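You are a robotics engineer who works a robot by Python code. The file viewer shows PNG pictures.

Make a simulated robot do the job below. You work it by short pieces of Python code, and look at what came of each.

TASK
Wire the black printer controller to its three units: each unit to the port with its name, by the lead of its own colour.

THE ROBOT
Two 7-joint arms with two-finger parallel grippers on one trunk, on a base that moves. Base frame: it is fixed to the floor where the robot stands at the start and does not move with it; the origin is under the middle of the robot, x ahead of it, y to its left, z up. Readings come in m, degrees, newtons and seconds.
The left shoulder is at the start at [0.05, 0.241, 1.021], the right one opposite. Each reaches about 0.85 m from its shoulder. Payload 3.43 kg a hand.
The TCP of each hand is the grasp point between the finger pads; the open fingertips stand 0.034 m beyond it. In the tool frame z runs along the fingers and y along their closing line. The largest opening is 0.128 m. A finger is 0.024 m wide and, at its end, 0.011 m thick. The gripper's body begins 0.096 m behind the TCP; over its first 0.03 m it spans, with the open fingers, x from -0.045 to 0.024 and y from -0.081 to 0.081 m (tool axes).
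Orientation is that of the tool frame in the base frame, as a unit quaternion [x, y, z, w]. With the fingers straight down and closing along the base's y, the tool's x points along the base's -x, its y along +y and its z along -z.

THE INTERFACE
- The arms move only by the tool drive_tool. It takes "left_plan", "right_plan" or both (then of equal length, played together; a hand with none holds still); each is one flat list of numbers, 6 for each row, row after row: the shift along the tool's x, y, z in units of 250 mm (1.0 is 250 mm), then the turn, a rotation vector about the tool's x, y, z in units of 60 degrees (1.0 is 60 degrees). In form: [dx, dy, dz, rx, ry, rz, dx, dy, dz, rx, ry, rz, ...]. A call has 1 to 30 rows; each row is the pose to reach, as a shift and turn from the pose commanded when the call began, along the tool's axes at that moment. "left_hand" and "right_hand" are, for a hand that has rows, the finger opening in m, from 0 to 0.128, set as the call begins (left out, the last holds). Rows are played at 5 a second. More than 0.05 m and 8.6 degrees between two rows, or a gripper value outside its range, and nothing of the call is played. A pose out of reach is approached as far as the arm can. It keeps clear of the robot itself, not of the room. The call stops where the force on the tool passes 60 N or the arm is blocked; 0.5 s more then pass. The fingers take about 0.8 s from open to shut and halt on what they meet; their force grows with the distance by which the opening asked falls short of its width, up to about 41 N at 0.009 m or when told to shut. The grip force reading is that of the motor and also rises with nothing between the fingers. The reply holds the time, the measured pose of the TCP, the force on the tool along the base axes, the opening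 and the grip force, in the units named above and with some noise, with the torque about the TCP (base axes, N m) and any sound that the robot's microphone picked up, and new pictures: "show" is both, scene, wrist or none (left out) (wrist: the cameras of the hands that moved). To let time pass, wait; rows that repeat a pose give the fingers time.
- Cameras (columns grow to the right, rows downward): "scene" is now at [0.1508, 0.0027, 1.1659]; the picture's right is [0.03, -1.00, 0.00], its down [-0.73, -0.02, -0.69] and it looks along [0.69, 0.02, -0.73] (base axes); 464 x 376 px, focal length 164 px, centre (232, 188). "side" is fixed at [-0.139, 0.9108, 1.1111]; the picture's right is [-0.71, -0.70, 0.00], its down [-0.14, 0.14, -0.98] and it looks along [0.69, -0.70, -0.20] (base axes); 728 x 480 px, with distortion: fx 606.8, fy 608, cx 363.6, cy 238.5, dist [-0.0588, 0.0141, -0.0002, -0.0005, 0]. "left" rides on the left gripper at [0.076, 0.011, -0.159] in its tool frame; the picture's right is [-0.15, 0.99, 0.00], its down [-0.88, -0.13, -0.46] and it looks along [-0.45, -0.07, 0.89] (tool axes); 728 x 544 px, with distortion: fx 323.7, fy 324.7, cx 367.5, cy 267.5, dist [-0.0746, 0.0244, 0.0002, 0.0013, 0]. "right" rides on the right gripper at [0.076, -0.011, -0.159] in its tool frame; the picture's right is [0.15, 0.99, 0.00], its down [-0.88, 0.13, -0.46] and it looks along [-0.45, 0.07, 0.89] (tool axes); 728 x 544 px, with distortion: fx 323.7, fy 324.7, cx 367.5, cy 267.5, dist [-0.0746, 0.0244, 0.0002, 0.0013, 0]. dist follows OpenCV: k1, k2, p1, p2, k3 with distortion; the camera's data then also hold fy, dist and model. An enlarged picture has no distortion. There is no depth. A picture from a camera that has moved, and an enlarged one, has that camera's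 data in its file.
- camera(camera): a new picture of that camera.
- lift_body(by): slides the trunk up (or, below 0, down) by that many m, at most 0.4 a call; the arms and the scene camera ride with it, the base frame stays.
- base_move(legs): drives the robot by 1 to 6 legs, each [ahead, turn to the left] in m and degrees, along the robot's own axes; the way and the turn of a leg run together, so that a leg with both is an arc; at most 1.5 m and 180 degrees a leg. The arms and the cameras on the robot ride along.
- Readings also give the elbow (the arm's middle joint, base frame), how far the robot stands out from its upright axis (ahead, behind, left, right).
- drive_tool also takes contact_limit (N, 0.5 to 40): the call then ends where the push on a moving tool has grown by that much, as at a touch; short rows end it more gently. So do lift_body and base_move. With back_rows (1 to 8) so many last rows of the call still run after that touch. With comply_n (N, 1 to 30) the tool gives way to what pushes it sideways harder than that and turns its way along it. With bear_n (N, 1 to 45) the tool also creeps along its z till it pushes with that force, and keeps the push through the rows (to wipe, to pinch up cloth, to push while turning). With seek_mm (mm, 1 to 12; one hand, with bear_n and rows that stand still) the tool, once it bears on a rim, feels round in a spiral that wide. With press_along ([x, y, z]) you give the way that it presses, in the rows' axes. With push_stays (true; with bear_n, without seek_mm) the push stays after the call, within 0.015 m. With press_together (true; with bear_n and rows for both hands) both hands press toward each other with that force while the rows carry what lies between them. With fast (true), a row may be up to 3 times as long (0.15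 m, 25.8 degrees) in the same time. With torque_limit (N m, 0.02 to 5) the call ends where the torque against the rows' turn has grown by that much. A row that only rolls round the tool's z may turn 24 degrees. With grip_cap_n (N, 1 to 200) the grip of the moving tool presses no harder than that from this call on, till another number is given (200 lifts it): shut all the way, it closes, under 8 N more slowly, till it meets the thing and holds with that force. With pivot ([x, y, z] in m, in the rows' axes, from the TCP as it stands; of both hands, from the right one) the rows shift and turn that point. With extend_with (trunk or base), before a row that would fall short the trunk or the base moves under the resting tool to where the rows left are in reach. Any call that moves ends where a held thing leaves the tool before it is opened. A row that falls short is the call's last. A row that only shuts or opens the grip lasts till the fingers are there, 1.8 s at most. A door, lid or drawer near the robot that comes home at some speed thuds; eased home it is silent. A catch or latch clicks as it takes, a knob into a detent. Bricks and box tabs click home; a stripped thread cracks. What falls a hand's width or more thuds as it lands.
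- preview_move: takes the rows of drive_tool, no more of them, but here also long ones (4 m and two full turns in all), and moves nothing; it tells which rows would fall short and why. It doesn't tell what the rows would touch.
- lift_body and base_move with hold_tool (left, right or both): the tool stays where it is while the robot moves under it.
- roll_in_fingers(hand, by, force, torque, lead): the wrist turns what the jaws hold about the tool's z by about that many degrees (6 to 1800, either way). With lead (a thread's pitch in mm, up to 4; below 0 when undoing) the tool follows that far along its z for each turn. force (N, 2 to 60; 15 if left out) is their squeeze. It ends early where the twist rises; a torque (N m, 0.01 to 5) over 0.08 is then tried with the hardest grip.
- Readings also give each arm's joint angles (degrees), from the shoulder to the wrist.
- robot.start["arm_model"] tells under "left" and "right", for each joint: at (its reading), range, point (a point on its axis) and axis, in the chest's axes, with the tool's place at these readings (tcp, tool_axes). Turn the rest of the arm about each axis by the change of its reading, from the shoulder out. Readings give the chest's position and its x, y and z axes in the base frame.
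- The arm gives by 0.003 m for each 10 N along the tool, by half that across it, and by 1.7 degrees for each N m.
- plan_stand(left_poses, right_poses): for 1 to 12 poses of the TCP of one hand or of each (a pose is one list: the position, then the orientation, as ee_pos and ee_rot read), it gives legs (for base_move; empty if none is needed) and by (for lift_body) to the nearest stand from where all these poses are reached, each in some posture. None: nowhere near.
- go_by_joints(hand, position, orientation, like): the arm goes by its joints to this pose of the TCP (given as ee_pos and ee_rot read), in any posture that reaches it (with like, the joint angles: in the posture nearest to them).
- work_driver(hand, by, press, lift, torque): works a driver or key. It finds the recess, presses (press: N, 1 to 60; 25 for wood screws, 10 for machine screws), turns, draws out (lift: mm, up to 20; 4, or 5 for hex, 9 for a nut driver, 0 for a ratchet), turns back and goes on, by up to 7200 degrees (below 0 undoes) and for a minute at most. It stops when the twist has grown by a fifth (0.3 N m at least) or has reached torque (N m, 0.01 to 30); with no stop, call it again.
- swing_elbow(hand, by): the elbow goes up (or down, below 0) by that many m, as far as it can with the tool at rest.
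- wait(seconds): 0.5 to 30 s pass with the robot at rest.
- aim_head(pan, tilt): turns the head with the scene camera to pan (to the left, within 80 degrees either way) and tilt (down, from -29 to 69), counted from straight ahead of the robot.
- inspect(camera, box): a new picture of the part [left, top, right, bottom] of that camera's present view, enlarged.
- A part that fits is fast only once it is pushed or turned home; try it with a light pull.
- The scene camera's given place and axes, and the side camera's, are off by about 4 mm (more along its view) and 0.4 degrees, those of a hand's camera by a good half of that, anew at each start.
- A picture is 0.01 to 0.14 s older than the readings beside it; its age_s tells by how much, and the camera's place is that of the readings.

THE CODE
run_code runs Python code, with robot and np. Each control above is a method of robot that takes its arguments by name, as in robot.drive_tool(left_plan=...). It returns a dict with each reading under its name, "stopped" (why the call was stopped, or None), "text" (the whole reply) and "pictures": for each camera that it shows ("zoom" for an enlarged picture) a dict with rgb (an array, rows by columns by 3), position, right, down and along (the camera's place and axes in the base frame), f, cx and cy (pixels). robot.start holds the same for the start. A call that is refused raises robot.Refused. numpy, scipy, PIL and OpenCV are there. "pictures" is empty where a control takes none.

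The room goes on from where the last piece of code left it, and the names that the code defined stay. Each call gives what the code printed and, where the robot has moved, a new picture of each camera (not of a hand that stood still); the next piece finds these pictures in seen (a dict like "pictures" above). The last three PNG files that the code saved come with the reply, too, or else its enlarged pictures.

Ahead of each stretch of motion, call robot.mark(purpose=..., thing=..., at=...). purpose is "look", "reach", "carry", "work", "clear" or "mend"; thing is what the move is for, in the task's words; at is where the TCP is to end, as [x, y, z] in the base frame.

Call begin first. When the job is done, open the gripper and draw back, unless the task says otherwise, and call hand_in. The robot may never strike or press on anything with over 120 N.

Request:
begin()

```text
The code runs in /workdir/runs/start0.
time: 0.0
left_ee_pos: [0.4124, 0.1528, 1.0384]
left_ee_rot: [-0.001, 1.0, 0.001, 0.0]
left_wrist_force: [-0.2, 0.0, -0.1]
left_ft_torque: [-0.01, 0.02, 0.01]
left_width: 0.128
left_finger_force: 0.2
left_joint angles: [114.6, 33.0, -75.9, 92.5, -66.0, 115.2, -112.4]
left_elbow: [0.2923, 0.3939, 1.1376]
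right_ee_pos: [0.3332, -0.1662, 1.0545]
right_ee_rot: [0.001, 1.0, 0.002, 0.0]
right_wrist_force: [-0.2, 0.6, -0.7]
right_ft_torque: [-0.03, 0.03, 0.0]
right_width: 0.1278
right_finger_force: 0.0
right_joint angles: [119.8, 39.6, -73.0, 106.3, -54.6, 115.2, -101.4]
right_elbow: [0.2648, -0.4234, 1.1519]
trunk travel left (down, up): [-0.193, 0.208]
robot x, y, heading: [-0.0008, 0.0003, 0.1]
stands out: [0.458, 0.28, 0.461, 0.49]
chest position: [0.0003, 0.0005, 1.0214]
chest axes: [[1.0, 0.0, 0.0], [0.0, 1.0, 0.0], [0.0, 0.0, 1.0]]
head pan, tilt: [2.0, 46.7]
at 0 s; pictures: scene, right, left, side
```

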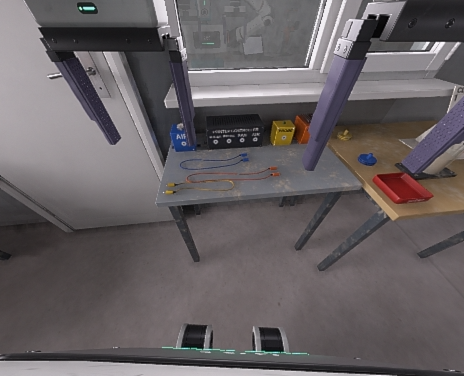

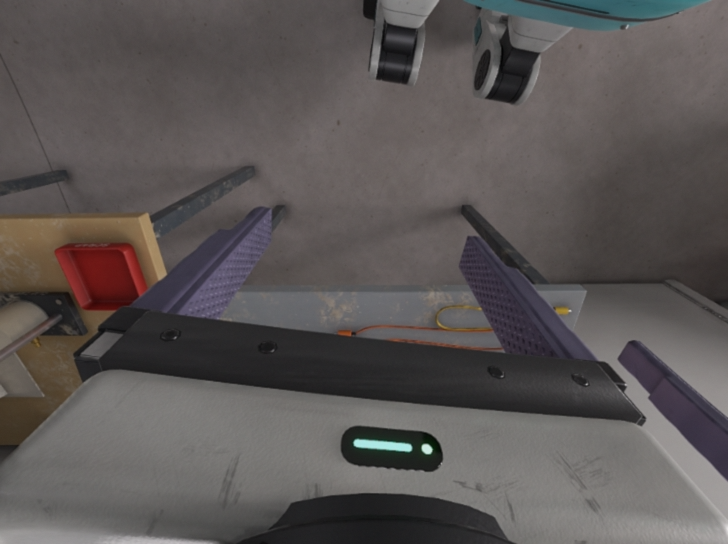

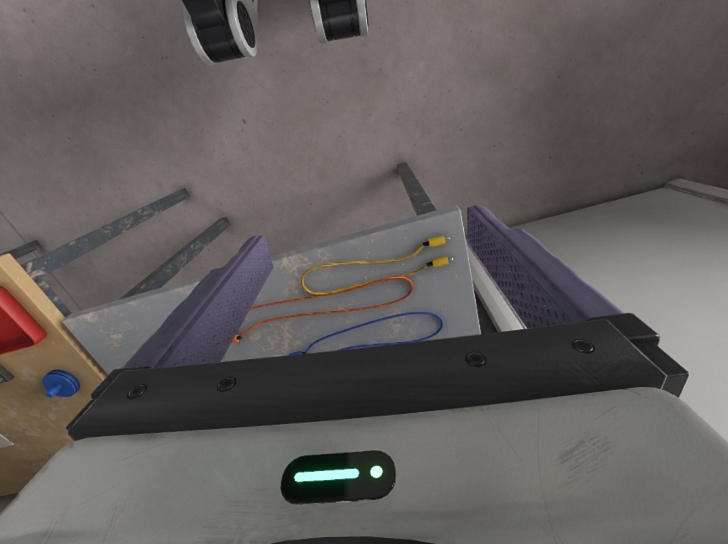

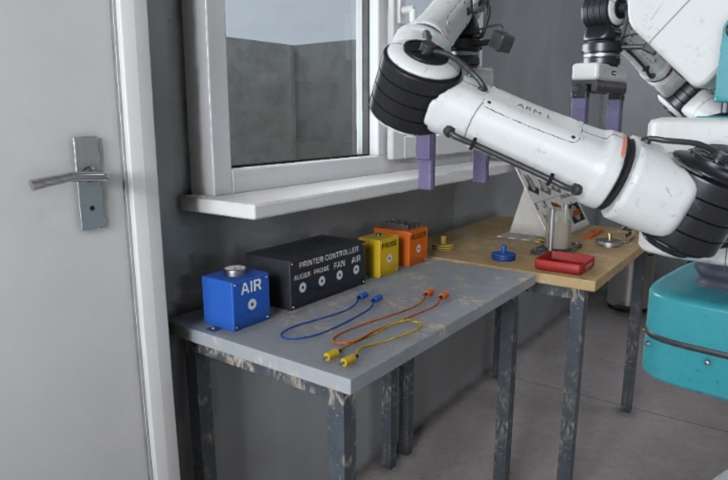

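```python
import json
from PIL import Image
print(robot.start.keys())
print({k:(v if k!='pictures' else None) for k,v in robot.start.items()})
for k,p in robot.start['pictures'].items():
    print(k,{a:b for a,b in p.items() if a!='rgb'})
z1=robot.inspect(camera='side',box=[180,200,470,390])
z2=robot.inspect(camera='scene',box=[150,100,330,220])
print({a:b for a,b in z1['pictures']['zoom'].items() if a!='rgb'}, z1['pictures']['zoom']['rgb'].shape)
```

```text
dict_keys(['stopped', 'text', 'time', 'left_ee_pos', 'left_ee_rot', 'left_wrist_force', 'left_ft_torque', 'left_width', 'left_finger_force', 'left_joint angles', 'left_elbow', 'right_ee_pos', 'right_ee_rot', 'right_wrist_force', 'right_ft_torque', 'right_width', 'right_finger_force', 'right_joint angles', 'right_elbow', 'trunk travel left (down, up)', 'robot x, y, heading', 'stands out', 'chest position', 'chest axes', 'head pan, tilt', 'pictures', 'arm_model'])
{'stopped': None, 'text': 'time: 0.0\nleft_ee_pos: [0.4124, 0.1528, 1.0384]\nleft_ee_rot: [-0.001, 1.0, 0.001, 0.0]\nleft_wrist_force: [-0.2, 0.0, -0.1]\nleft_ft_torque: [-0.01, 0.02, 0.01]\nleft_width: 0.128\nleft_finger_force: 0.2\nleft_joint angles: [114.6, 33.0, -75.9, 92.5, -66.0, 115.2, -112.4]\nleft_elbow: [0.2923, 0.3939, 1.1376]\nright_ee_pos: [0.3332, -0.1662, 1.0545]\nright_ee_rot: [0.001, 1.0, 0.002, 0.0]\nright_wrist_force: [-0.2, 0.6, -0.7]\nright_ft_torque: [-0.03, 0.03, 0.0]\nright_width: 0.1278\nright_finger_force: 0.0\nright_joint angles: [119.8, 39.6, -73.0, 106.3, -54.6, 115.2, -101.4]\nright_elbow: [0.2648, -0.4234, 1.1519]\ntrunk travel left (down, up): [-0.193, 0.208]\nrobot x, y, heading: [-0.0008, 0.0003, 0.1]\nstands out: [0.458, 0.28, 0.461, 0.49]\nchest position: [0.0003, 0.0005, 1.0214]\nchest axes: [[1.0, 0.0, 0.0], [0.0, 1.0,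 0.0], [0.0, 0.0, 1.0]]\nhead pan, tilt: [2.0, 46.7]', 'time': 0.0, 'left_ee_pos': [0.4124, 0.1528, 1.0384], 'left_ee_rot': [-0.001, 1.0, 0.001, 0.0], 'left_wrist_force': [-0.2, 0.0, -0.1], 'left_ft_torque': [-0.01, 0.02, 0.01], 'left_width': 0.128, 'left_finger_force': 0.2, 'left_joint angles': [114.6, 33.0, -75.9, 92.5, -66.0, 115.2, -112.4], 'left_elbow': [0.2923, 0.3939, 1.1376], 'right_ee_pos': [0.3332, -0.1662, 1.0545], 'right_ee_rot': [0.001, 1.0, 0.002, 0.0], 'right_wrist_force': [-0.2, 0.6, -0.7], 'right_ft_torque': [-0.03, 0.03, 0.0], 'right_width': 0.1278, 'right_finger_force': 0.0, 'right_joint angles': [119.8, 39.6, -73.0, 106.3, -54.6, 115.2, -101.4], 'right_elbow': [0.2648, -0.4234, 1.1519], 'trunk travel left (down, up)': [-0.193, 0.208], 'robot x, y, heading': [-0.0008, 0.0003, 0.1], 'stands out': [0.458, 0.28, 0.461, 0.49], 'chest position': [0.0003, 0.0005, 1.0214], 'chest axes': [[1.0, 0.0, 0.0], [0.0, 1.0, 0.0], [0.0, 0.0, 1.0]], 'head pan, tilt': [2.0, 46.7], 'pictures': None, 'arm_model': {'left': {'at': [114.59, 32.97, -75.9, 92.47, -66.01, 115.16, -112.37], 'range': [[-66.0, 170.0], [-23.0, 147.0], [-147.0, 147.0], [2.0, 144.0], [-164.0, 164.0], [-115.0, 115.0], [-172.0, 172.0]], 'point': [[0.05, 0.1767, 0.0], [0.05, 0.2411, 0.0], [0.121, 0.2918, 0.0325], [0.2941, 0.3936, 0.117], [0.3428, 0.3234, 0.1652], [0.4132, 0.1528, 0.2521], [0.4132, 0.1528, 0.1971]], 'axis': [[0.0, -1.0, 0.0], [-0.4161, 0.0, 0.9093], [-0.7629, -0.5442, -0.3491], [0.5241, -0.2044, -0.8268], [-0.3453, 0.8364, -0.4257], [0.9244, 0.3815, -0.0001], [-0.0001, 0.0005, 1.0]], 'slides': [False, False, False, False, False, False, False], 'tcp': [0.4132, 0.1527, 0.0161], 'tool_axes': [[-1.0, -0.001, -0.0001], [-0.001, 1.0, -0.0005], [0.0001, -0.0005, -1.0]]}, 'right': {'at': [119.75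, 39.56, -72.98, 106.32, -54.61, 115.16, -101.38], 'range': [[-66.0, 170.0], [-23.0, 147.0], [-147.0, 147.0], [2.0, 144.0], [-164.0, 164.0], [-115.0, 115.0], [-172.0, 172.0]], 'point': [[0.05, -0.1768, 0.0], [0.05, -0.2412, 0.0], [0.1122, -0.3004, 0.0356], [0.2652, -0.4238, 0.1297], [0.2974, -0.3468, 0.1811], [0.3341, -0.166, 0.2681], [0.3341, -0.1659, 0.2131]], 'axis': [[0.0, -1.0, 0.0], [0.4962, 0.0, -0.8682], [0.6693, -0.6369, 0.3826], [-0.6363, -0.2257, 0.7377], [0.1799, 0.8865, 0.4264], [-0.9801, 0.1987, 0.0004], [-0.0001, 0.0014, -1.0]], 'slides': [False, False, False, False, False, False, False], 'tcp': [0.3341, -0.1657, 0.0321], 'tool_axes': [[-1.0, 0.0015, 0.0001], [0.0015, 1.0, 0.0014], [-0.0001, 0.0014, -1.0]]}}}
scene {'position': array([0.1508, 0.0027, 1.1659]), 'right': array([ 0.0343, -0.9994,  0.    ]), 'down': array([-0.7271, -0.0249, -0.6861]), 'along': array([ 0.6857,  0.0235, -0.7275]), 'f': 164.0, 'cx': 232.0, 'cy': 188.0, 'age_s': 0.04}
right {'position': array([ 0.2569, -0.178 ,  1.2134]), 'right': array([-0.144 ,  0.9895,  0.0021]), 'down': array([0.8808, 0.1272, 0.4562]), 'along': array([ 0.4512,  0.0676, -0.8899]), 'f': 323.7, 'cx': 367.5, 'cy': 267.5, 'fy': 324.7, 'dist': array([-0.0746,  0.0244,  0.0002,  0.0013,  0.    ]), 'model': 'radial', 'age_s': 0.038}
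left {'position': array([0.3358, 0.1656, 1.1979]), 'right': array([1.436e-01, 9.897e-01, 8.000e-04]), 'down': array([ 0.8807, -0.1282,  0.4559]), 'along': array([ 0.4513, -0.0648, -0.89  ]), 'f': 323.7, 'cx': 367.5, 'cy': 267.5, 'fy': 324.7, 'dist': array([-0.0746,  0.0244,  0.0002,  0.0013,  0.    ]), 'model': 'radial', 'age_s': 0.047}
side {'position': array([-0.139 ,  0.9108,  1.1111]), 'right': array([-0.7128, -0.7013,  0.    ]), 'down': array([-0.1408,  0.1431, -0.9796]), 'along': array([ 0.687 , -0.6983, -0.2008]), 'f': 606.8, 'cx': 363.6, 'cy': 238.5, 'fy': 608.0, 'dist': array([-0.0588,  0.0141, -0.0002, -0.0005,  0.    ]), 'model': 'radial', 'age_s': 0.051}
{'position': array([-0.139 ,  0.9108,  1.1111]), 'right': array([-0.7128, -0.7013,  0.    ]), 'down': array([-0.1408,  0.1431, -0.9796]), 'along': array([ 0.687 , -0.6983, -0.2008]), 'f': 1511.6, 'cx': 461.2, 'cy': 97.4, 'age_s': 0.051} (479, 728, 3)
at 0 s; pictures: 002_zoom.png, 003_zoom.png
```

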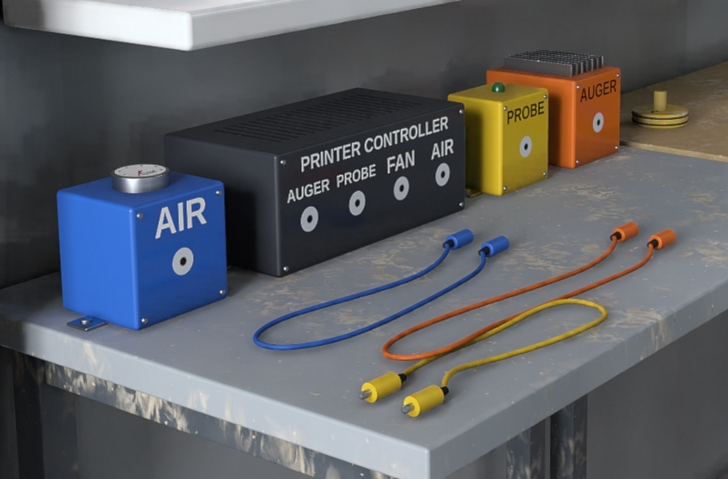

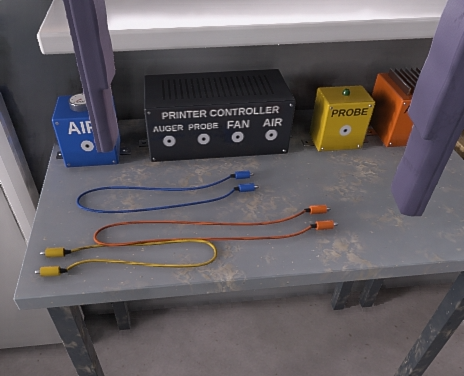

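```python
import cv2
from scipy.spatial.transform import Rotation as Rot
def ray(p,u,v):
    if 'dist' in p and p['dist'] is not None:
        K=np.array([[p['f'],0,p['cx']],[0,p.get('fy',p['f']),p['cy']],[0,0,1.]])
        x,y=cv2.undistortPoints(np.array([[[u,v]]],float),K,np.array(p['dist'],float))[0,0]
    else:
        x=(u-p['cx'])/p['f']; y=(v-p['cy'])/p.get('fy',p['f'])
    d=x*np.array(p['right'])+y*np.array(p['down'])+np.array(p['along'])
    return np.array(p['position'],float), d/np.linalg.norm(d)
def proj(p,X):
    d=np.array(X,float)-p['position']
    c=np.array([d@p['right'],d@p['down'],d@p['along']])
    K=np.array([[p['f'],0,p['cx']],[0,p.get('fy',p['f']),p['cy']],[0,0,1.]])
    dist=np.array(p['dist'],float) if 'dist' in p else np.zeros(5)
    return cv2.projectPoints(c.reshape(1,3),np.zeros(3),np.zeros(3),K,dist)[0].ravel()
def tri(*rs):
    A=np.zeros((3,3));b=np.zeros(3)
    for o,d in rs:
        M=np.eye(3)-np.outer(d,d);A+=M;b+=M@o
    X=np.linalg.solve(A,b)
    return X,[round(float(np.linalg.norm(np.cross(X-o,d))),4) for o,d in rs]
def onplane(r,ax,val):
    o,d=r; t=(val-o[ax])/d[ax]; return o+t*d
def zoom(cam,box,name=None,up=1):
    z=robot.inspect(camera=cam,box=box)['pictures']['zoom']
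    if name:
        im=Image.fromarray(z['rgb'])
        if up!=1: im=im.resize((im.width*up,im.height*up),Image.LANCZOS)
        im.save(name)
    return z
np.set_printoptions(precision=4,suppress=True)
sA=zoom('scene',[165,108,245,172],'a.png',2)
sB=zoom('scene',[235,108,315,172],'b.png',2)
sC=zoom('scene',[155,145,235,209],'c.png',2)
```

```text
at 0 s; pictures: a.png, b.png, c.png
```

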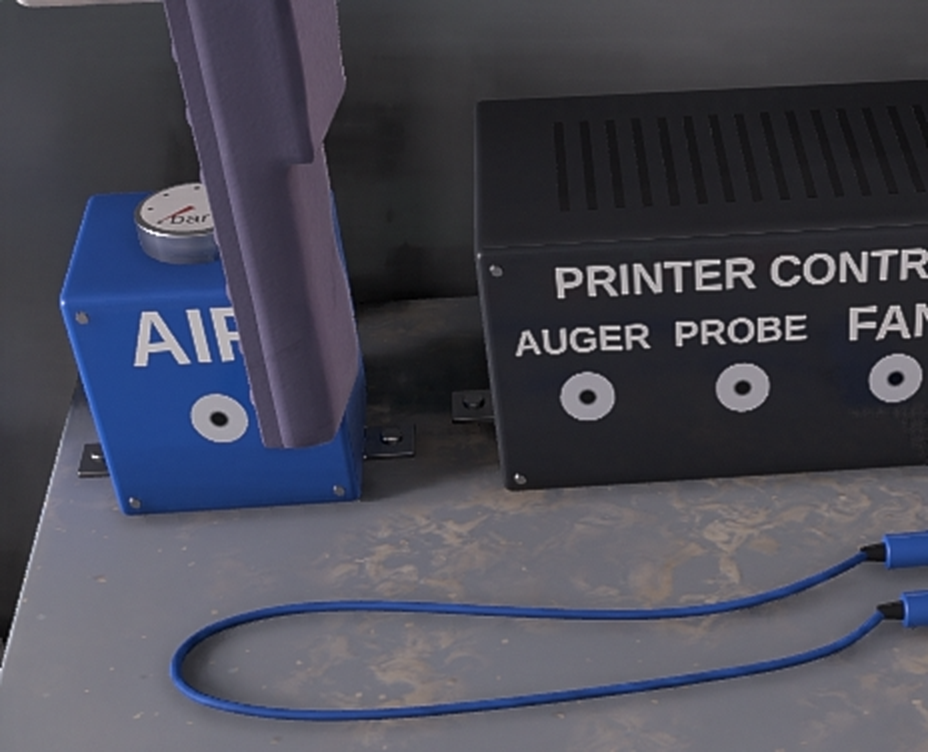

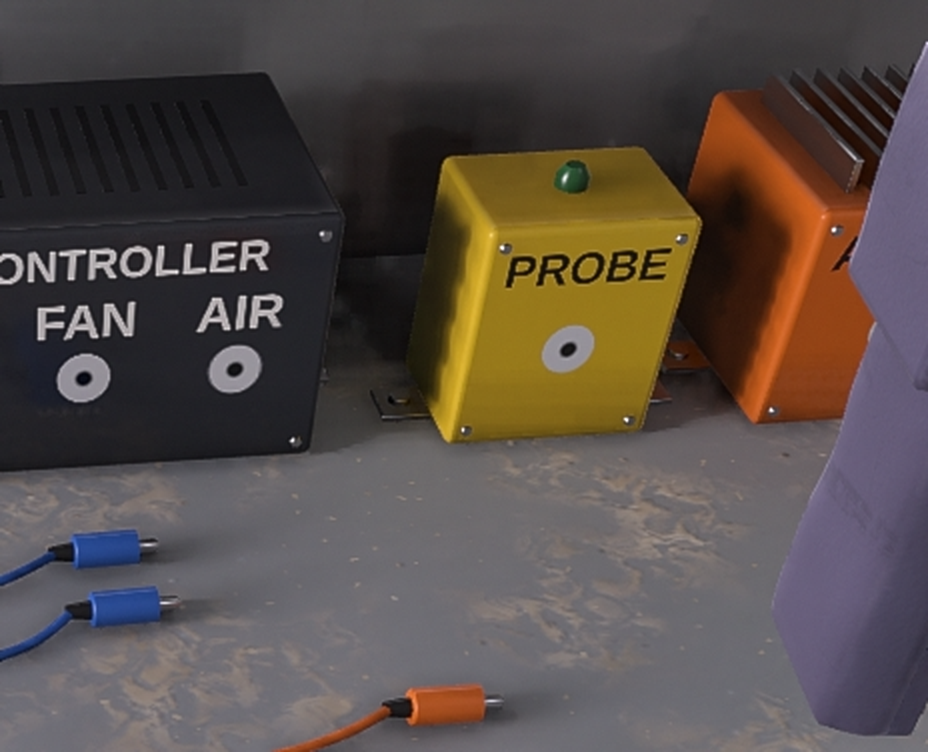

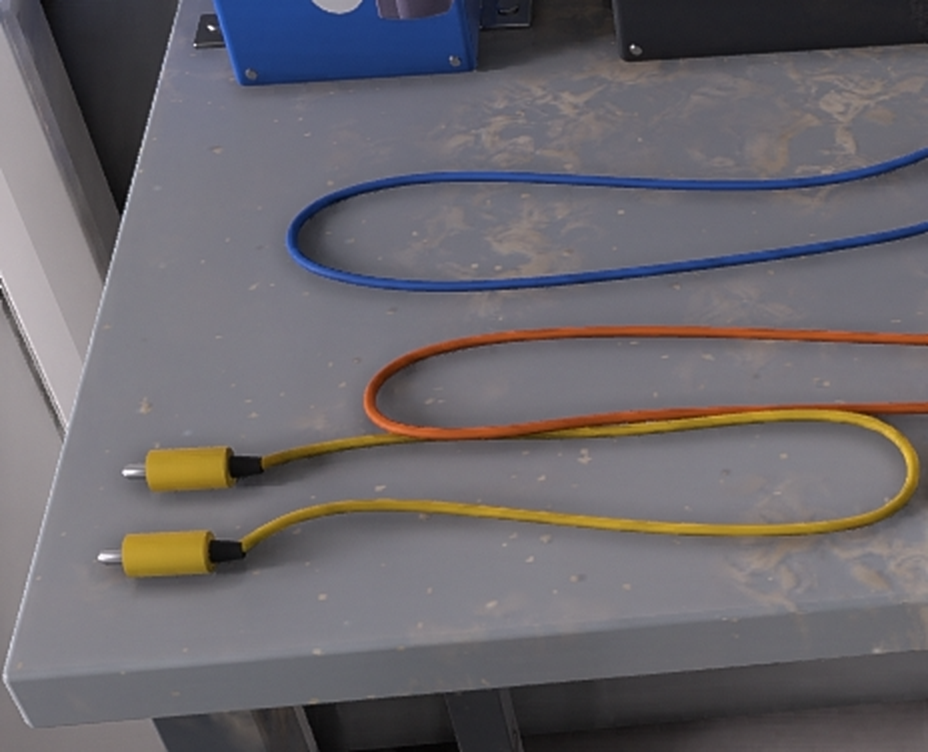

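```python
dA=zoom('side',[230,240,380,340],'a.png',1)
dB=zoom('side',[340,215,470,315],'b.png',1)
dC=zoom('side',[310,280,460,380],'c.png',1)
```

```text
at 0 s; pictures: a.png, b.png, c.png
```

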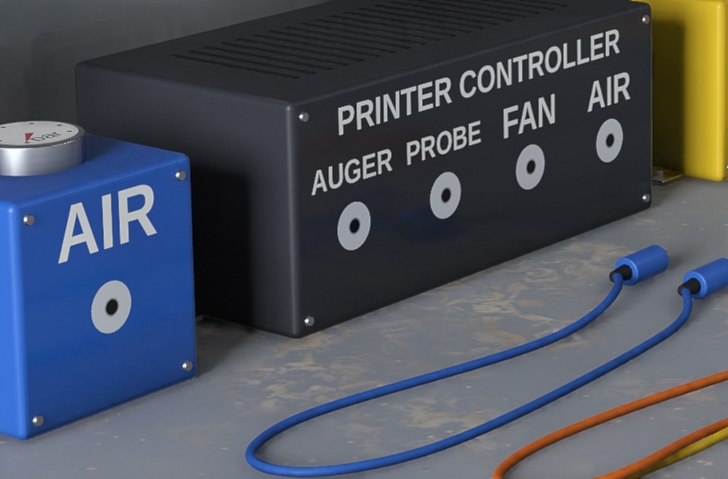

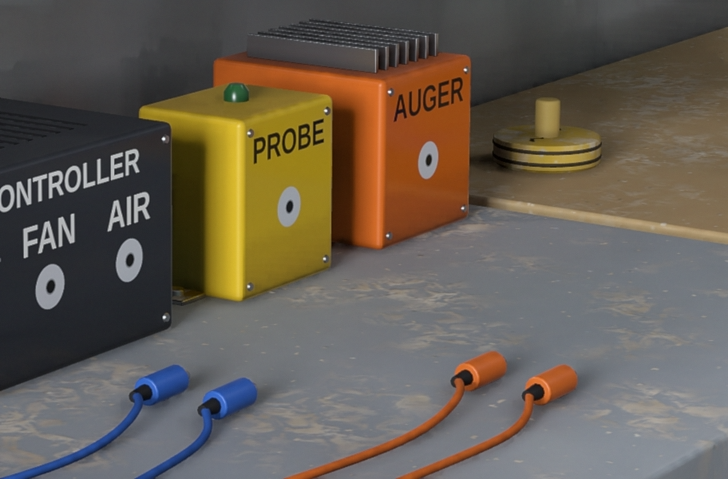

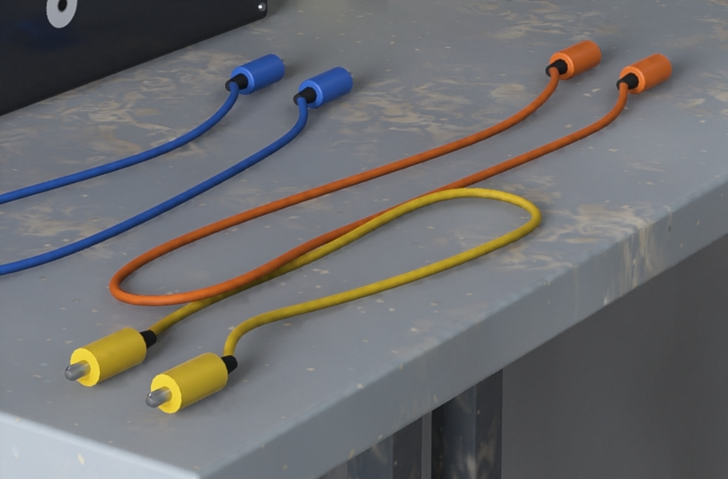

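```python
def S(z,u,v): return ray(z,u/2,v/2)
P={}
def T(n,*rs):
    X,e=tri(*rs);P[n]=X;print(n,X,e)
T('uAIR',S(sA,219,418),ray(dA,111,306.5))
T('cAUGER',S(sA,587,396),ray(dA,354,225.5))
T('cPROBE',S(sA,743,387),ray(dA,445.5,195.5))
T('cFAN',S(sA,895,378),ray(dA,530,166.5))
T('cAIR',S(sB,235,369),ray(dA,609.5,140.5))
T('uPROBE',S(sB,568,349),ray(dB,289,206.5))
T('c_tl',S(sA,496,271),ray(dA,303,117))
T('c_bl',S(sA,519,480),ray(dA,309,321))
T('c_tr',S(sB,325,236),ray(dA,646,19))
T('c_br',S(sB,295,441),ray(dA,646,198))
T('a_tl',S(sA,82,318),ray(dA,29,219))
T('a_bl',S(sA,134,503),ray(dA,38,421))
T('a_br',S(sA,339,491),ray(dA,187,366))
T('p_tl',S(sB,505,248),ray(dB,250,133))
T('p_tr',S(sB,681,239),ray(dB,328,110))
T('p_bl',S(sB,466,430),ray(dB,249,287))
T('p_br',S(sB,628,420),ray(dB,327,258))
T('g_tl',S(sB,836,231),ray(dB,390,92))
T('g_bl',S(sB,773,411),ray(dB,388,236))
T('b1',S(sB,105,549),ray(dC,260,73))
T('b2',S(sB,125,606),ray(dC,327,87))
T('o1',S(sB,447,705),ray(dC,576,59))
T('y1',S(sC,189,468),ray(dC,108,356))
T('y2',S(sC,167,554),ray(dC,190,382))
T('y1tip',S(sC,122,471),ray(dC,68,375))
T('y2tip',S(sC,98,557),ray(dC,149,401))
T('y1back',S(sC,263,464),ray(dC,155,336))
T('tablecorner',S(sC,6,684),ray(robot.start['pictures']['side'],351,379))
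sD=zoom('scene',[225,145,305,209],'a.png',2)
sE=zoom('scene',[140,50,340,210],'b.png',2)
lA=zoom('left',[270,190,490,355],'c.png',1)
```

```text
uAIR [0.8202 0.2509 0.7473] [0.0025, 0.0025]
cAUGER [0.8413 0.1039 0.7474] [0.0028, 0.0028]
cPROBE [0.8509 0.0403 0.747 ] [0.0029, 0.0029]
cFAN [ 0.8597 -0.0224  0.7473] [0.0028, 0.0028]
cAIR [ 0.869  -0.086   0.7471] [0.003, 0.003]
uPROBE [ 0.8892 -0.2278  0.7474] [0.0031, 0.0031]
c_tl [0.837  0.1347 0.8039] [0.0025, 0.0025]
c_bl [0.8362 0.1349 0.7103] [0.0024, 0.0024]
c_tr [ 0.8721 -0.1158  0.8046] [0.0028, 0.0028]
c_br [ 0.873  -0.116   0.7105] [0.0033, 0.0033]
a_tl [0.8136 0.2923 0.7942] [0.0023, 0.0023]
a_bl [0.8134 0.2928 0.7104] [0.0026, 0.0026]
a_br [0.826  0.2095 0.71  ] [0.0024, 0.0024]
p_tl [ 0.8837 -0.1906  0.7946] [0.0031, 0.0031]
p_tr [ 0.8925 -0.2628  0.7952] [0.0031, 0.0031]
p_bl [ 0.8849 -0.1914  0.7101] [0.0033, 0.0033]
p_br [ 0.8924 -0.2627  0.7118] [0.0034, 0.0034]
g_tl [ 0.9035 -0.3284  0.7944] [0.003, 0.003]
g_bl [ 0.9044 -0.329   0.7104] [0.0034, 0.0034]
b1 [ 0.792  -0.0325  0.7101] [0.0029, 0.0029]
b2 [ 0.7551 -0.0398  0.7096] [0.0029, 0.0029]
o1 [ 0.7001 -0.1577  0.7092] [0.0025, 0.0025]
y1 [0.5868 0.2531 0.7093] [0.002, 0.002]
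y2 [0.5485 0.2492 0.7094] [0.0018, 0.0018]
y1tip [0.5842 0.2748 0.7095] [0.0022, 0.0022]
y2tip [0.5464 0.2708 0.7095] [0.0018, 0.0018]
y1back [0.5887 0.2285 0.7096] [0.0024, 0.0024]
tablecorner [0.5022 0.2879 0.7016] [0.0004, 0.0004]
at 0 s; pictures: a.png, b.png, c.png
```

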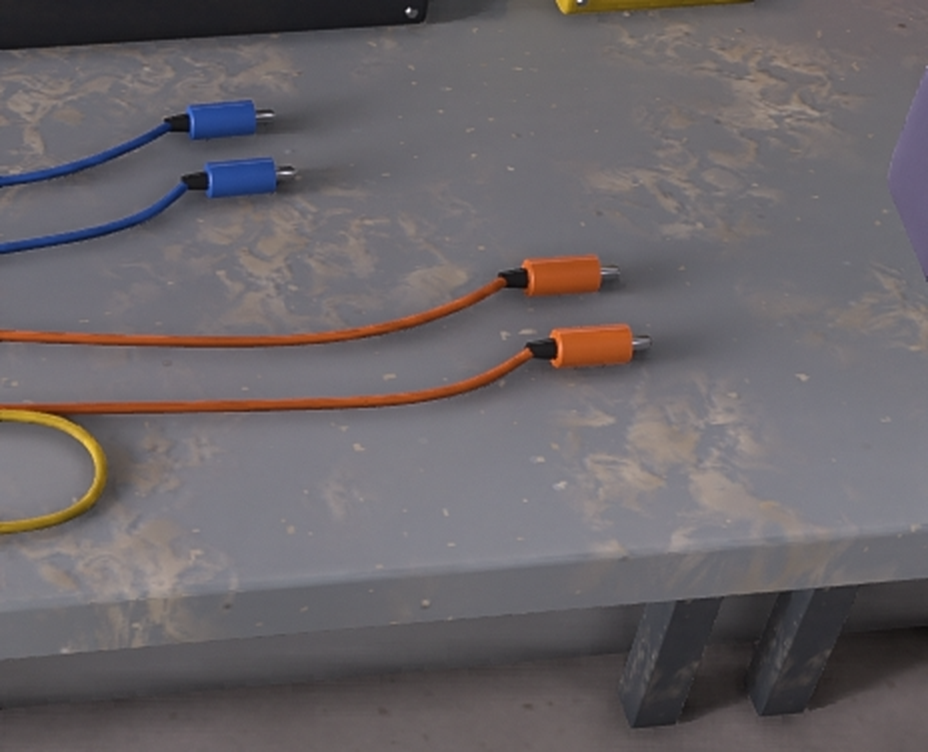

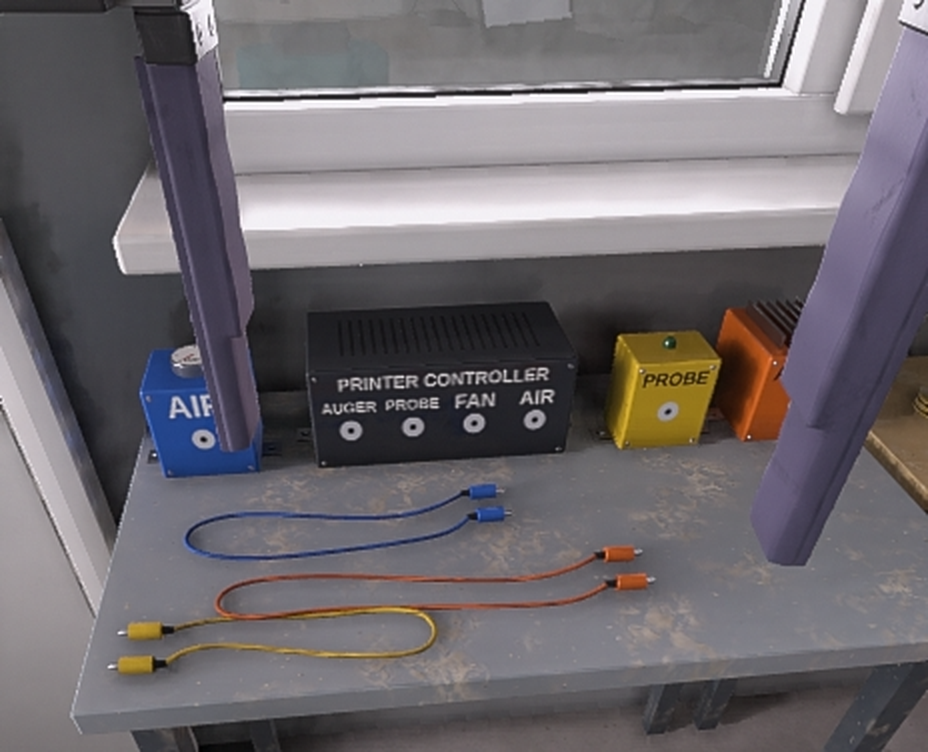

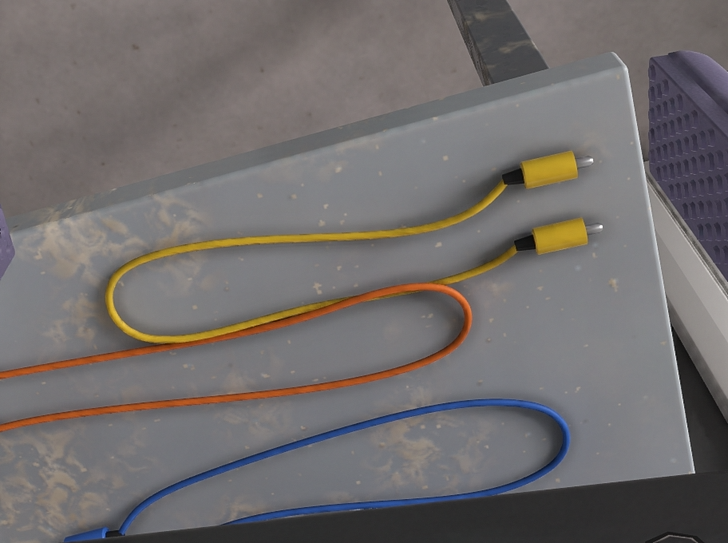

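```python
side0=robot.start['pictures']['side']; sc0=robot.start['pictures']['scene']
T('o2',S(sD,593,346),ray(dC,648,73))
T('o1',S(sD,562,275),ray(dC,576,59))
T('sill_top',S(sE,113,238),ray(side0,255,204))
T('sill_bot',S(sE,124,274),ray(side0,256,219))
T('y1L',S(sC,189,468),ray(dC,108,356),ray(lA,560,236))
T('y2L',S(sC,167,554),ray(dC,190,382),ray(lA,549.5,169.5))
T('kneeR',ray(sc0,269,338),ray(robot.start['pictures']['right'],398,62),ray(robot.start['pictures']['left'],222,38))
T('kneeL',ray(sc0,196,336),ray(robot.start['pictures']['right'],510,80),ray(robot.start['pictures']['left'],340,20))
th=np.arctan2(P['c_tr'][0]-P['c_tl'][0],P['c_tl'][1]-P['c_tr'][1]);print(np.degrees(th))
th=np.radians(8.2);n=np.array([np.cos(th),np.sin(th),0]);t=np.array([-np.sin(th),np.cos(th),0]);up=np.array([0,0,1.])
for k,v in P.items(): print(k,round(v@n,4),round(v@t,4),round(v[2],4))
zoom('side',[520,0,728,160],'a.png',1)
zoom('side',[380,0,600,200],'b.png',1)
zoom('scene',[0,0,232,188],'c.png',2)
```

```text
o2 [ 0.6609 -0.163   0.7094] [0.0027, 0.0027]
o1 [ 0.6999 -0.1573  0.7094] [0.0027, 0.0027]
sill_top [0.7745 0.2667 0.952 ] [0.002, 0.002]
sill_bot [0.7745 0.2659 0.9246] [0.0026, 0.0026]
y1L [0.5884 0.2529 0.7091] [0.0015, 0.0028, 0.0018]
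y2L [0.5502 0.249  0.7091] [0.0012, 0.0028, 0.0021]
kneeR [ 0.1637 -0.1223  0.3973] [0.004, 0.0007, 0.0041]
kneeL [0.1631 0.132  0.3907] [0.0025, 0.0061, 0.0052]
7.978388654176256
uAIR 0.8476 0.1313 0.7473
cAUGER 0.8475 -0.0172 0.7474
cPROBE 0.8479 -0.0815 0.747
cFAN 0.8477 -0.1448 0.7473
cAIR 0.8478 -0.209 0.7471
uPROBE 0.8476 -0.3523 0.7474
c_tl 0.8476 0.0139 0.8039
c_bl 0.8469 0.0143 0.7103
c_tr 0.8467 -0.239 0.8046
c_br 0.8475 -0.2393 0.7105
a_tl 0.847 0.1733 0.7942
a_bl 0.8468 0.1738 0.7104
a_br 0.8474 0.0896 0.71
p_tl 0.8475 -0.3147 0.7946
p_tr 0.8459 -0.3875 0.7952
p_bl 0.8486 -0.3156 0.7101
p_br 0.8458 -0.3873 0.7118
g_tl 0.8474 -0.4539 0.7944
g_bl 0.8482 -0.4546 0.7104
b1 0.7792 -0.1452 0.7101
b2 0.7417 -0.1471 0.7096
o1 0.6703 -0.2555 0.7094
y1 0.6169 0.1668 0.7093
y2 0.5784 0.1684 0.7094
y1tip 0.6174 0.1887 0.7095
y2tip 0.5794 0.1901 0.7095
y1back 0.6153 0.1422 0.7096
tablecorner 0.5381 0.2133 0.7016
o2 0.6309 -0.2556 0.7094
sill_top 0.8047 0.1535 0.952
sill_bot 0.8046 0.1527 0.9246
y1L 0.6185 0.1664 0.7091
y2L 0.5801 0.168 0.7091
kneeR 0.1446 -0.1444 0.3973
kneeL 0.1802 0.1074 0.3907
at 0 s; pictures: a.png, b.png, c.png
```

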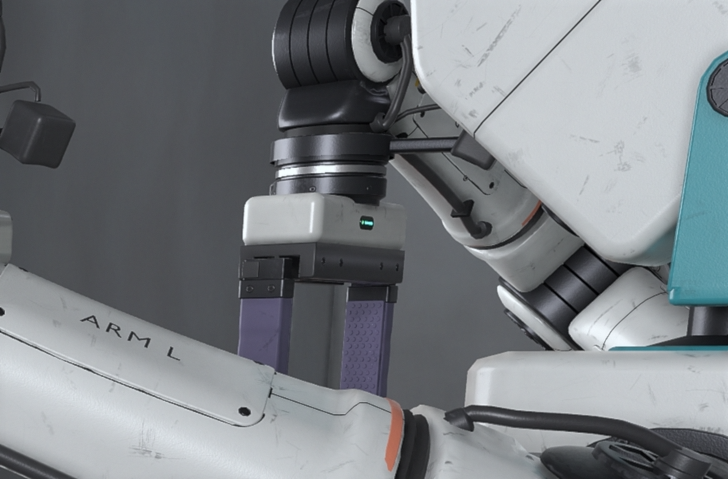

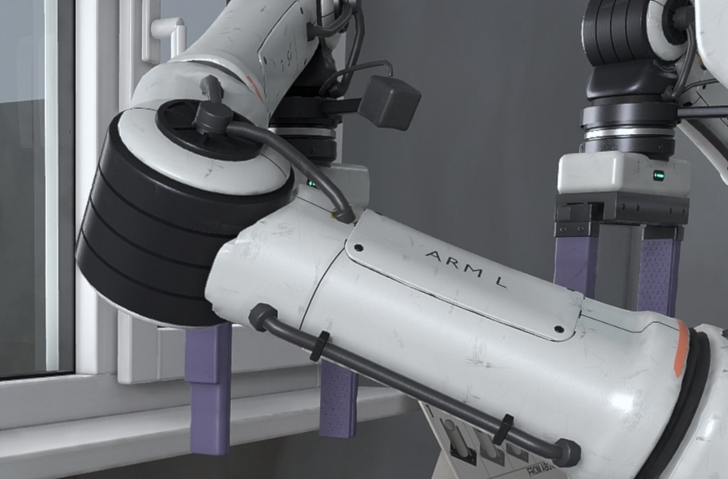

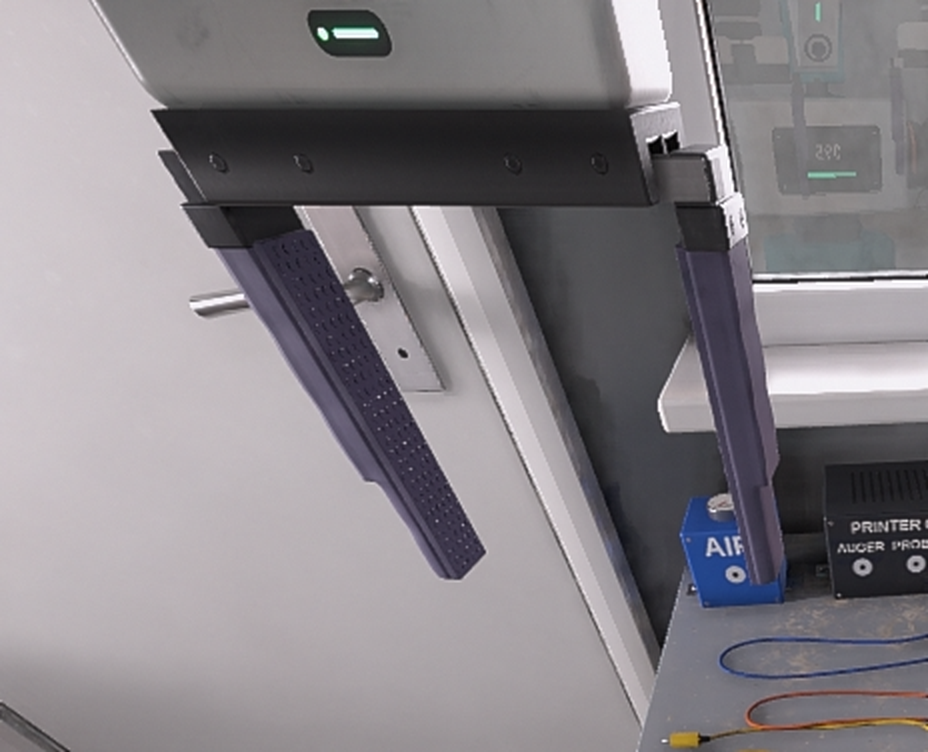

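```python
zc=robot.inspect(camera='scene',box=[0,0,232,188])['pictures']['zoom']
for nm,uv,xx in [('rail r',(655,204),.024),('rail l',(193,203),.024),('rail r top',(632,111),.024),('rail l top',(152,109),.024),('body l',(140,85),.024),('body r',(672,90),-.02)]:
    X=onplane(S(zc,*uv),0,0.4124-xx);print(nm,X-np.array([0.4124,0.1528,1.0384]))
za=robot.inspect(camera='side',box=[520,0,728,160])['pictures']['zoom']
dep=(np.array([0.3332,-0.1662,1.25])-za['position'])@za['along'];print('mm/px',1000*dep/za['f'], proj(za,[0.3332,-0.1662,1.0545+0.236]),proj(za,[0.3332,-0.1662,1.0545+0.096]))
AM=robot.start['arm_model']
def fk(hand,q):
    m=AM[hand];R=np.eye(3);p=np.zeros(3);pts=[]
    for i in range(7):
        a=np.array(m['axis'][i]);a=a/np.linalg.norm(a);c=np.array(m['point'][i])
        pts.append(R@c+p)
        Ri=Rot.from_rotvec(a*np.radians(q[i]-m['at'][i])).as_matrix()
        p=p+R@(c-Ri@c);R=R@Ri
    return R@np.array(m['tcp'])+p, R@np.array(m['tool_axes']).T, pts
from scipy.optimize import least_squares
def ik(hand,p,R,chest,q0=None,w=0.002):
    m=AM[hand];rg=np.array(m['range']);q0=np.clip(np.array(m['at'] if q0 is None else q0,float),rg[:,0]+1,rg[:,1]-1)
    def f(q):
        pp,RR,_=fk(hand,q)
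        return np.r_[pp+chest-p,0.3*Rot.from_matrix(RR@R.T).as_rotvec(),w*np.radians(q-q0)]
    s=least_squares(f,q0,bounds=(rg[:,0],rg[:,1]))
    return s.x,np.linalg.norm(f(s.x)[:6]),fk(hand,s.x)[2][3]+chest
def Rtool(d,alpha,roll=0):
    d=np.array(d,float);d/=np.linalg.norm(d);a=np.radians(alpha)
    z=d*np.sin(a)-up*np.cos(a);y=np.cross(up,d);x=np.cross(y,z)
    return Rot.from_rotvec(d*np.radians(roll)).as_matrix()@np.c_[x,y,z]
def TF(a,b,c): return a*n+b*t+c*up
def tf(X): return np.array([X@n,X@t,X[2]])
o,d=ray(dB,428.5,160.5);P['uAUGER']=o+d*(0.8476-o@n)/(d@n);print(P['uAUGER'],tf(P['uAUGER']))
for bx in (0.2,0.26):
  for al in (35,45):
    print('base',bx,'alpha',al)
    for hand,k,d in [('left','b1',-t),('left','b2',-t),('left','uAIR',n),('left','cAIR',n),('left','o1',-t),('left','cAUGER',n),('right','o2',-t),('right','o1',-t),('right','uAUGER',n),('right','y1',t),('right','y2',t),('left','y1',t),('right','cPROBE',n),('right','uPROBE',n)]:
        R=Rtool(d,al);p=P[k]-R@np.array([0.006,0,0.028])-(0.015*n if d is n else 0)
        q,e,el=ik(hand,p,R,np.array([bx,0,1.0214]))
        print(' ',hand,k,np.round(q),round(e,4),np.round(el,2))
```

```text
rail r [-0.024  -0.0646  0.0989]
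rail l [-0.024   0.0702  0.0985]
rail r top [-0.024  -0.0643  0.1177]
rail l top [-0.024   0.0652  0.1179]
body l [-0.024   0.0644  0.1224]
body r [ 0.02   -0.0622  0.1205]
mm/px 0.5997022476408351 [338.4637  39.5317] [319.9515 281.4658]
[ 0.9103 -0.3747  0.7436] [ 0.8476 -0.5007  0.7436]
base 0.2 alpha 35
  left b1 [ 108.   12. -137.   91.  -90.   10. -172.] 0.0927 [0.55 0.29 1.1 ]
  left b2 [ 108.   14. -135.   95.  -90.   12. -172.] 0.0749 [0.54 0.3  1.1 ]
  left uAIR [  87.   48.  -95.  102. -127.   69. -109.] 0.0 [0.47 0.46 1.01]
  left cAIR [  91.  -16. -107.   44. -112.   68. -102.] 0.0001 [0.54 0.14 1.02]
  left o1 [  98.    4. -118.   87.  -90.   28. -172.] 0.0413 [0.56 0.25 1.05]
  left cAUGER [  89.   23.  -99.   89. -126.   74.  -98.] 0.0 [0.54 0.34 1.01]
  right o2 [  91.   13. -108.   90. -102.  105.  -21.] 0.0 [ 0.56 -0.29  1.02]
  right o1 [  91.    9. -109.   79. -102.  103.  -28.] 0.0 [ 0.56 -0.27  1.02]
  right uAUGER [  86.   51.  -94.   68.  -97.   48. -167.] 0.0 [ 0.46 -0.47  1.  ]
  right y1 [  99.  -10. -117.   89.  -90.   26. -172.] 0.048 [ 0.55 -0.17  1.06]
  right y2 [  98.   -9. -115.   92.  -90.   28. -172.] 0.029 [ 0.55 -0.17  1.06]
  left y1 [  86.   32. -102.  108. -101.  112.   -5.] 0.0 [0.52 0.39 1.  ]
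  right cPROBE [  92.    5. -104.   73. -117.   62. -109.] 0.0 [ 0.56 -0.25  1.03]
  right uPROBE [  89.   42.  -98.   83. -113.   53. -137.] 0.0 [ 0.49 -0.43  1.01]
base 0.2 alpha 45
  left b1 [ 103.    7. -147.   64. -161.  -36.  -97.] 0.0001 [0.55 0.27 1.08]
  left b2 [ 107.    9. -147.   76. -158.  -29. -101.] 0.0001 [0.55 0.28 1.1 ]
  left uAIR [  82.   51.  -96.  110. -144.   68.  -99.] 0.0 [0.46 0.47 0.99]
  left cAIR [  90.  -14. -109.   55. -126.   69.  -88.] 0.0 [0.55 0.15 1.02]
  left o1 [  99.    7. -125.   90.  -90.   10. -172.] 0.0341 [0.56 0.26 1.06]
  left cAUGER [  87.   24. -101.   96. -141.   75.  -88.] 0.0 [0.54 0.35 1.  ]
  right o2 [  90.    5. -112.   84. -102.  110.  -19.] 0.0 [ 0.56 -0.25  1.01]
  right o1 [  90.    2. -114.   73. -103.  108.  -27.] 0.0 [ 0.56 -0.23  1.01]
  right uAUGER [  83.   57.  -96.   78. -107.   35. -157.] 0.0 [ 0.43 -0.49  1.  ]
  right y1 [ 101.   -8. -125.   91.  -90.    8. -172.] 0.0411 [ 0.55 -0.18  1.07]
  right y2 [ 100.   -7. -123.   94.  -90.   10. -172.] 0.0225 [ 0.55 -0.19  1.07]
  left y1 [  88.   23. -110.  101.  -98.  115.   -2.] 0.0 [0.54 0.35 1.  ]
  right cPROBE [  90.    7. -105.   82. -135.   63.  -96.] 0.0 [ 0.56 -0.26  1.01]
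  right uPROBE [  84.   47.  -96.   92. -131.   47. -125.] 0.0 [ 0.47 -0.45  1.  ]
base 0.26 alpha 35
  left b1 [ 109.   15. -136.   99.  -90.   12. -172.] 0.065 [0.6  0.31 1.11]
  left b2 [ 109.   16. -134.  103.  -90.   14. -172.] 0.0472 [0.6  0.32 1.11]
  left uAIR [  85.   55.  -95.  117. -131.   73. -102.] 0.0 [0.5  0.48 1.  ]
  left cAIR [  92.  -10. -104.   66. -118.   76.  -89.] 0.0 [0.61 0.17 1.03]
  left o1 [  97.    6. -115.   93.  -90.   30. -172.] 0.0114 [0.62 0.26 1.05]
  left cAUGER [  88.   27.  -98.  104. -129.   81.  -89.] 0.0 [0.59 0.37 1.01]
  right o2 [  90.   15. -107.  104. -100.  108.   -9.] 0.0 [ 0.61 -0.3   1.02]
  right o1 [  91.   13. -108.   94. -101.  106.  -17.] 0.0 [ 0.62 -0.29  1.02]
  right uAUGER [  86.   62.  -96.   87. -104.   48. -157.] 0.0 [ 0.47 -0.51  1.01]
  right y1 [  98.  -10. -114.   92.  -90.   29. -172.] 0.019 [ 0.61 -0.17  1.05]
  right y2 [  92.   -9. -109.   95.  -94.   36. -172.] 0.0004 [ 0.61 -0.18  1.03]
  left y1 [  85.   34. -103.  120.  -98.  113.    6.] 0.0001 [0.58 0.4  0.99]
  right cPROBE [  92.    9. -103.   89. -123.   70.  -98.] 0.0 [ 0.62 -0.27  1.03]
  right uPROBE [  88.   50.  -97.  100. -120.   57. -128.] 0.0 [ 0.52 -0.47  1.01]
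base 0.26 alpha 45
  left b1 [ 109.   12. -147.   84. -156.  -25. -104.] 0.0001 [0.6  0.3  1.11]
  left b2 [ 112.   13. -147.   93. -149.  -18. -111.] 0.0001 [0.6  0.3  1.12]
  left uAIR [  82.   57.  -97.  123. -148.   73.  -93.] 0.0001 [0.5  0.49 0.99]
  left cAIR [  91.  -10. -107.   73. -130.   78.  -78.] 0.0 [0.61 0.17 1.02]
  left o1 [  99.    9. -123.   96.  -91.   12. -172.] 0.0051 [0.62 0.27 1.06]
  left cAUGER [  86.   27. -101.  110. -143.   84.  -81.] 0.0 [0.59 0.37 1.  ]
  right o2 [  90.    7. -112.   97.  -99.  113.   -7.] 0.0 [ 0.62 -0.26  1.01]
  right o1 [  90.    5. -112.   88. -101.  111.  -15.] 0.0 [ 0.62 -0.25  1.01]
  right uAUGER [  83.   67.  -97.   94. -117.   36. -147.] 0.0 [ 0.45 -0.52  1.  ]
  right y1 [ 100.   -8. -122.   95.  -90.   11. -172.] 0.0125 [ 0.61 -0.18  1.06]
  right y2 [  83.   -1. -106.   99. -105.   30. -172.] 0.0001 [ 0.62 -0.22  0.98]
  left y1 [  88.   25. -111.  114.  -94.  115.   10.] 0.0001 [0.6  0.35 1.  ]
  right cPROBE [  90.   10. -105.   96. -139.   72.  -87.] 0.0 [ 0.62 -0.28  1.01]
  right uPROBE [  82.   55.  -96.  107. -138.   52. -117.] 0.0001 [ 0.5  -0.48  0.99]
at 0 s; pictures: 016_zoom.png, 017_zoom.png
```

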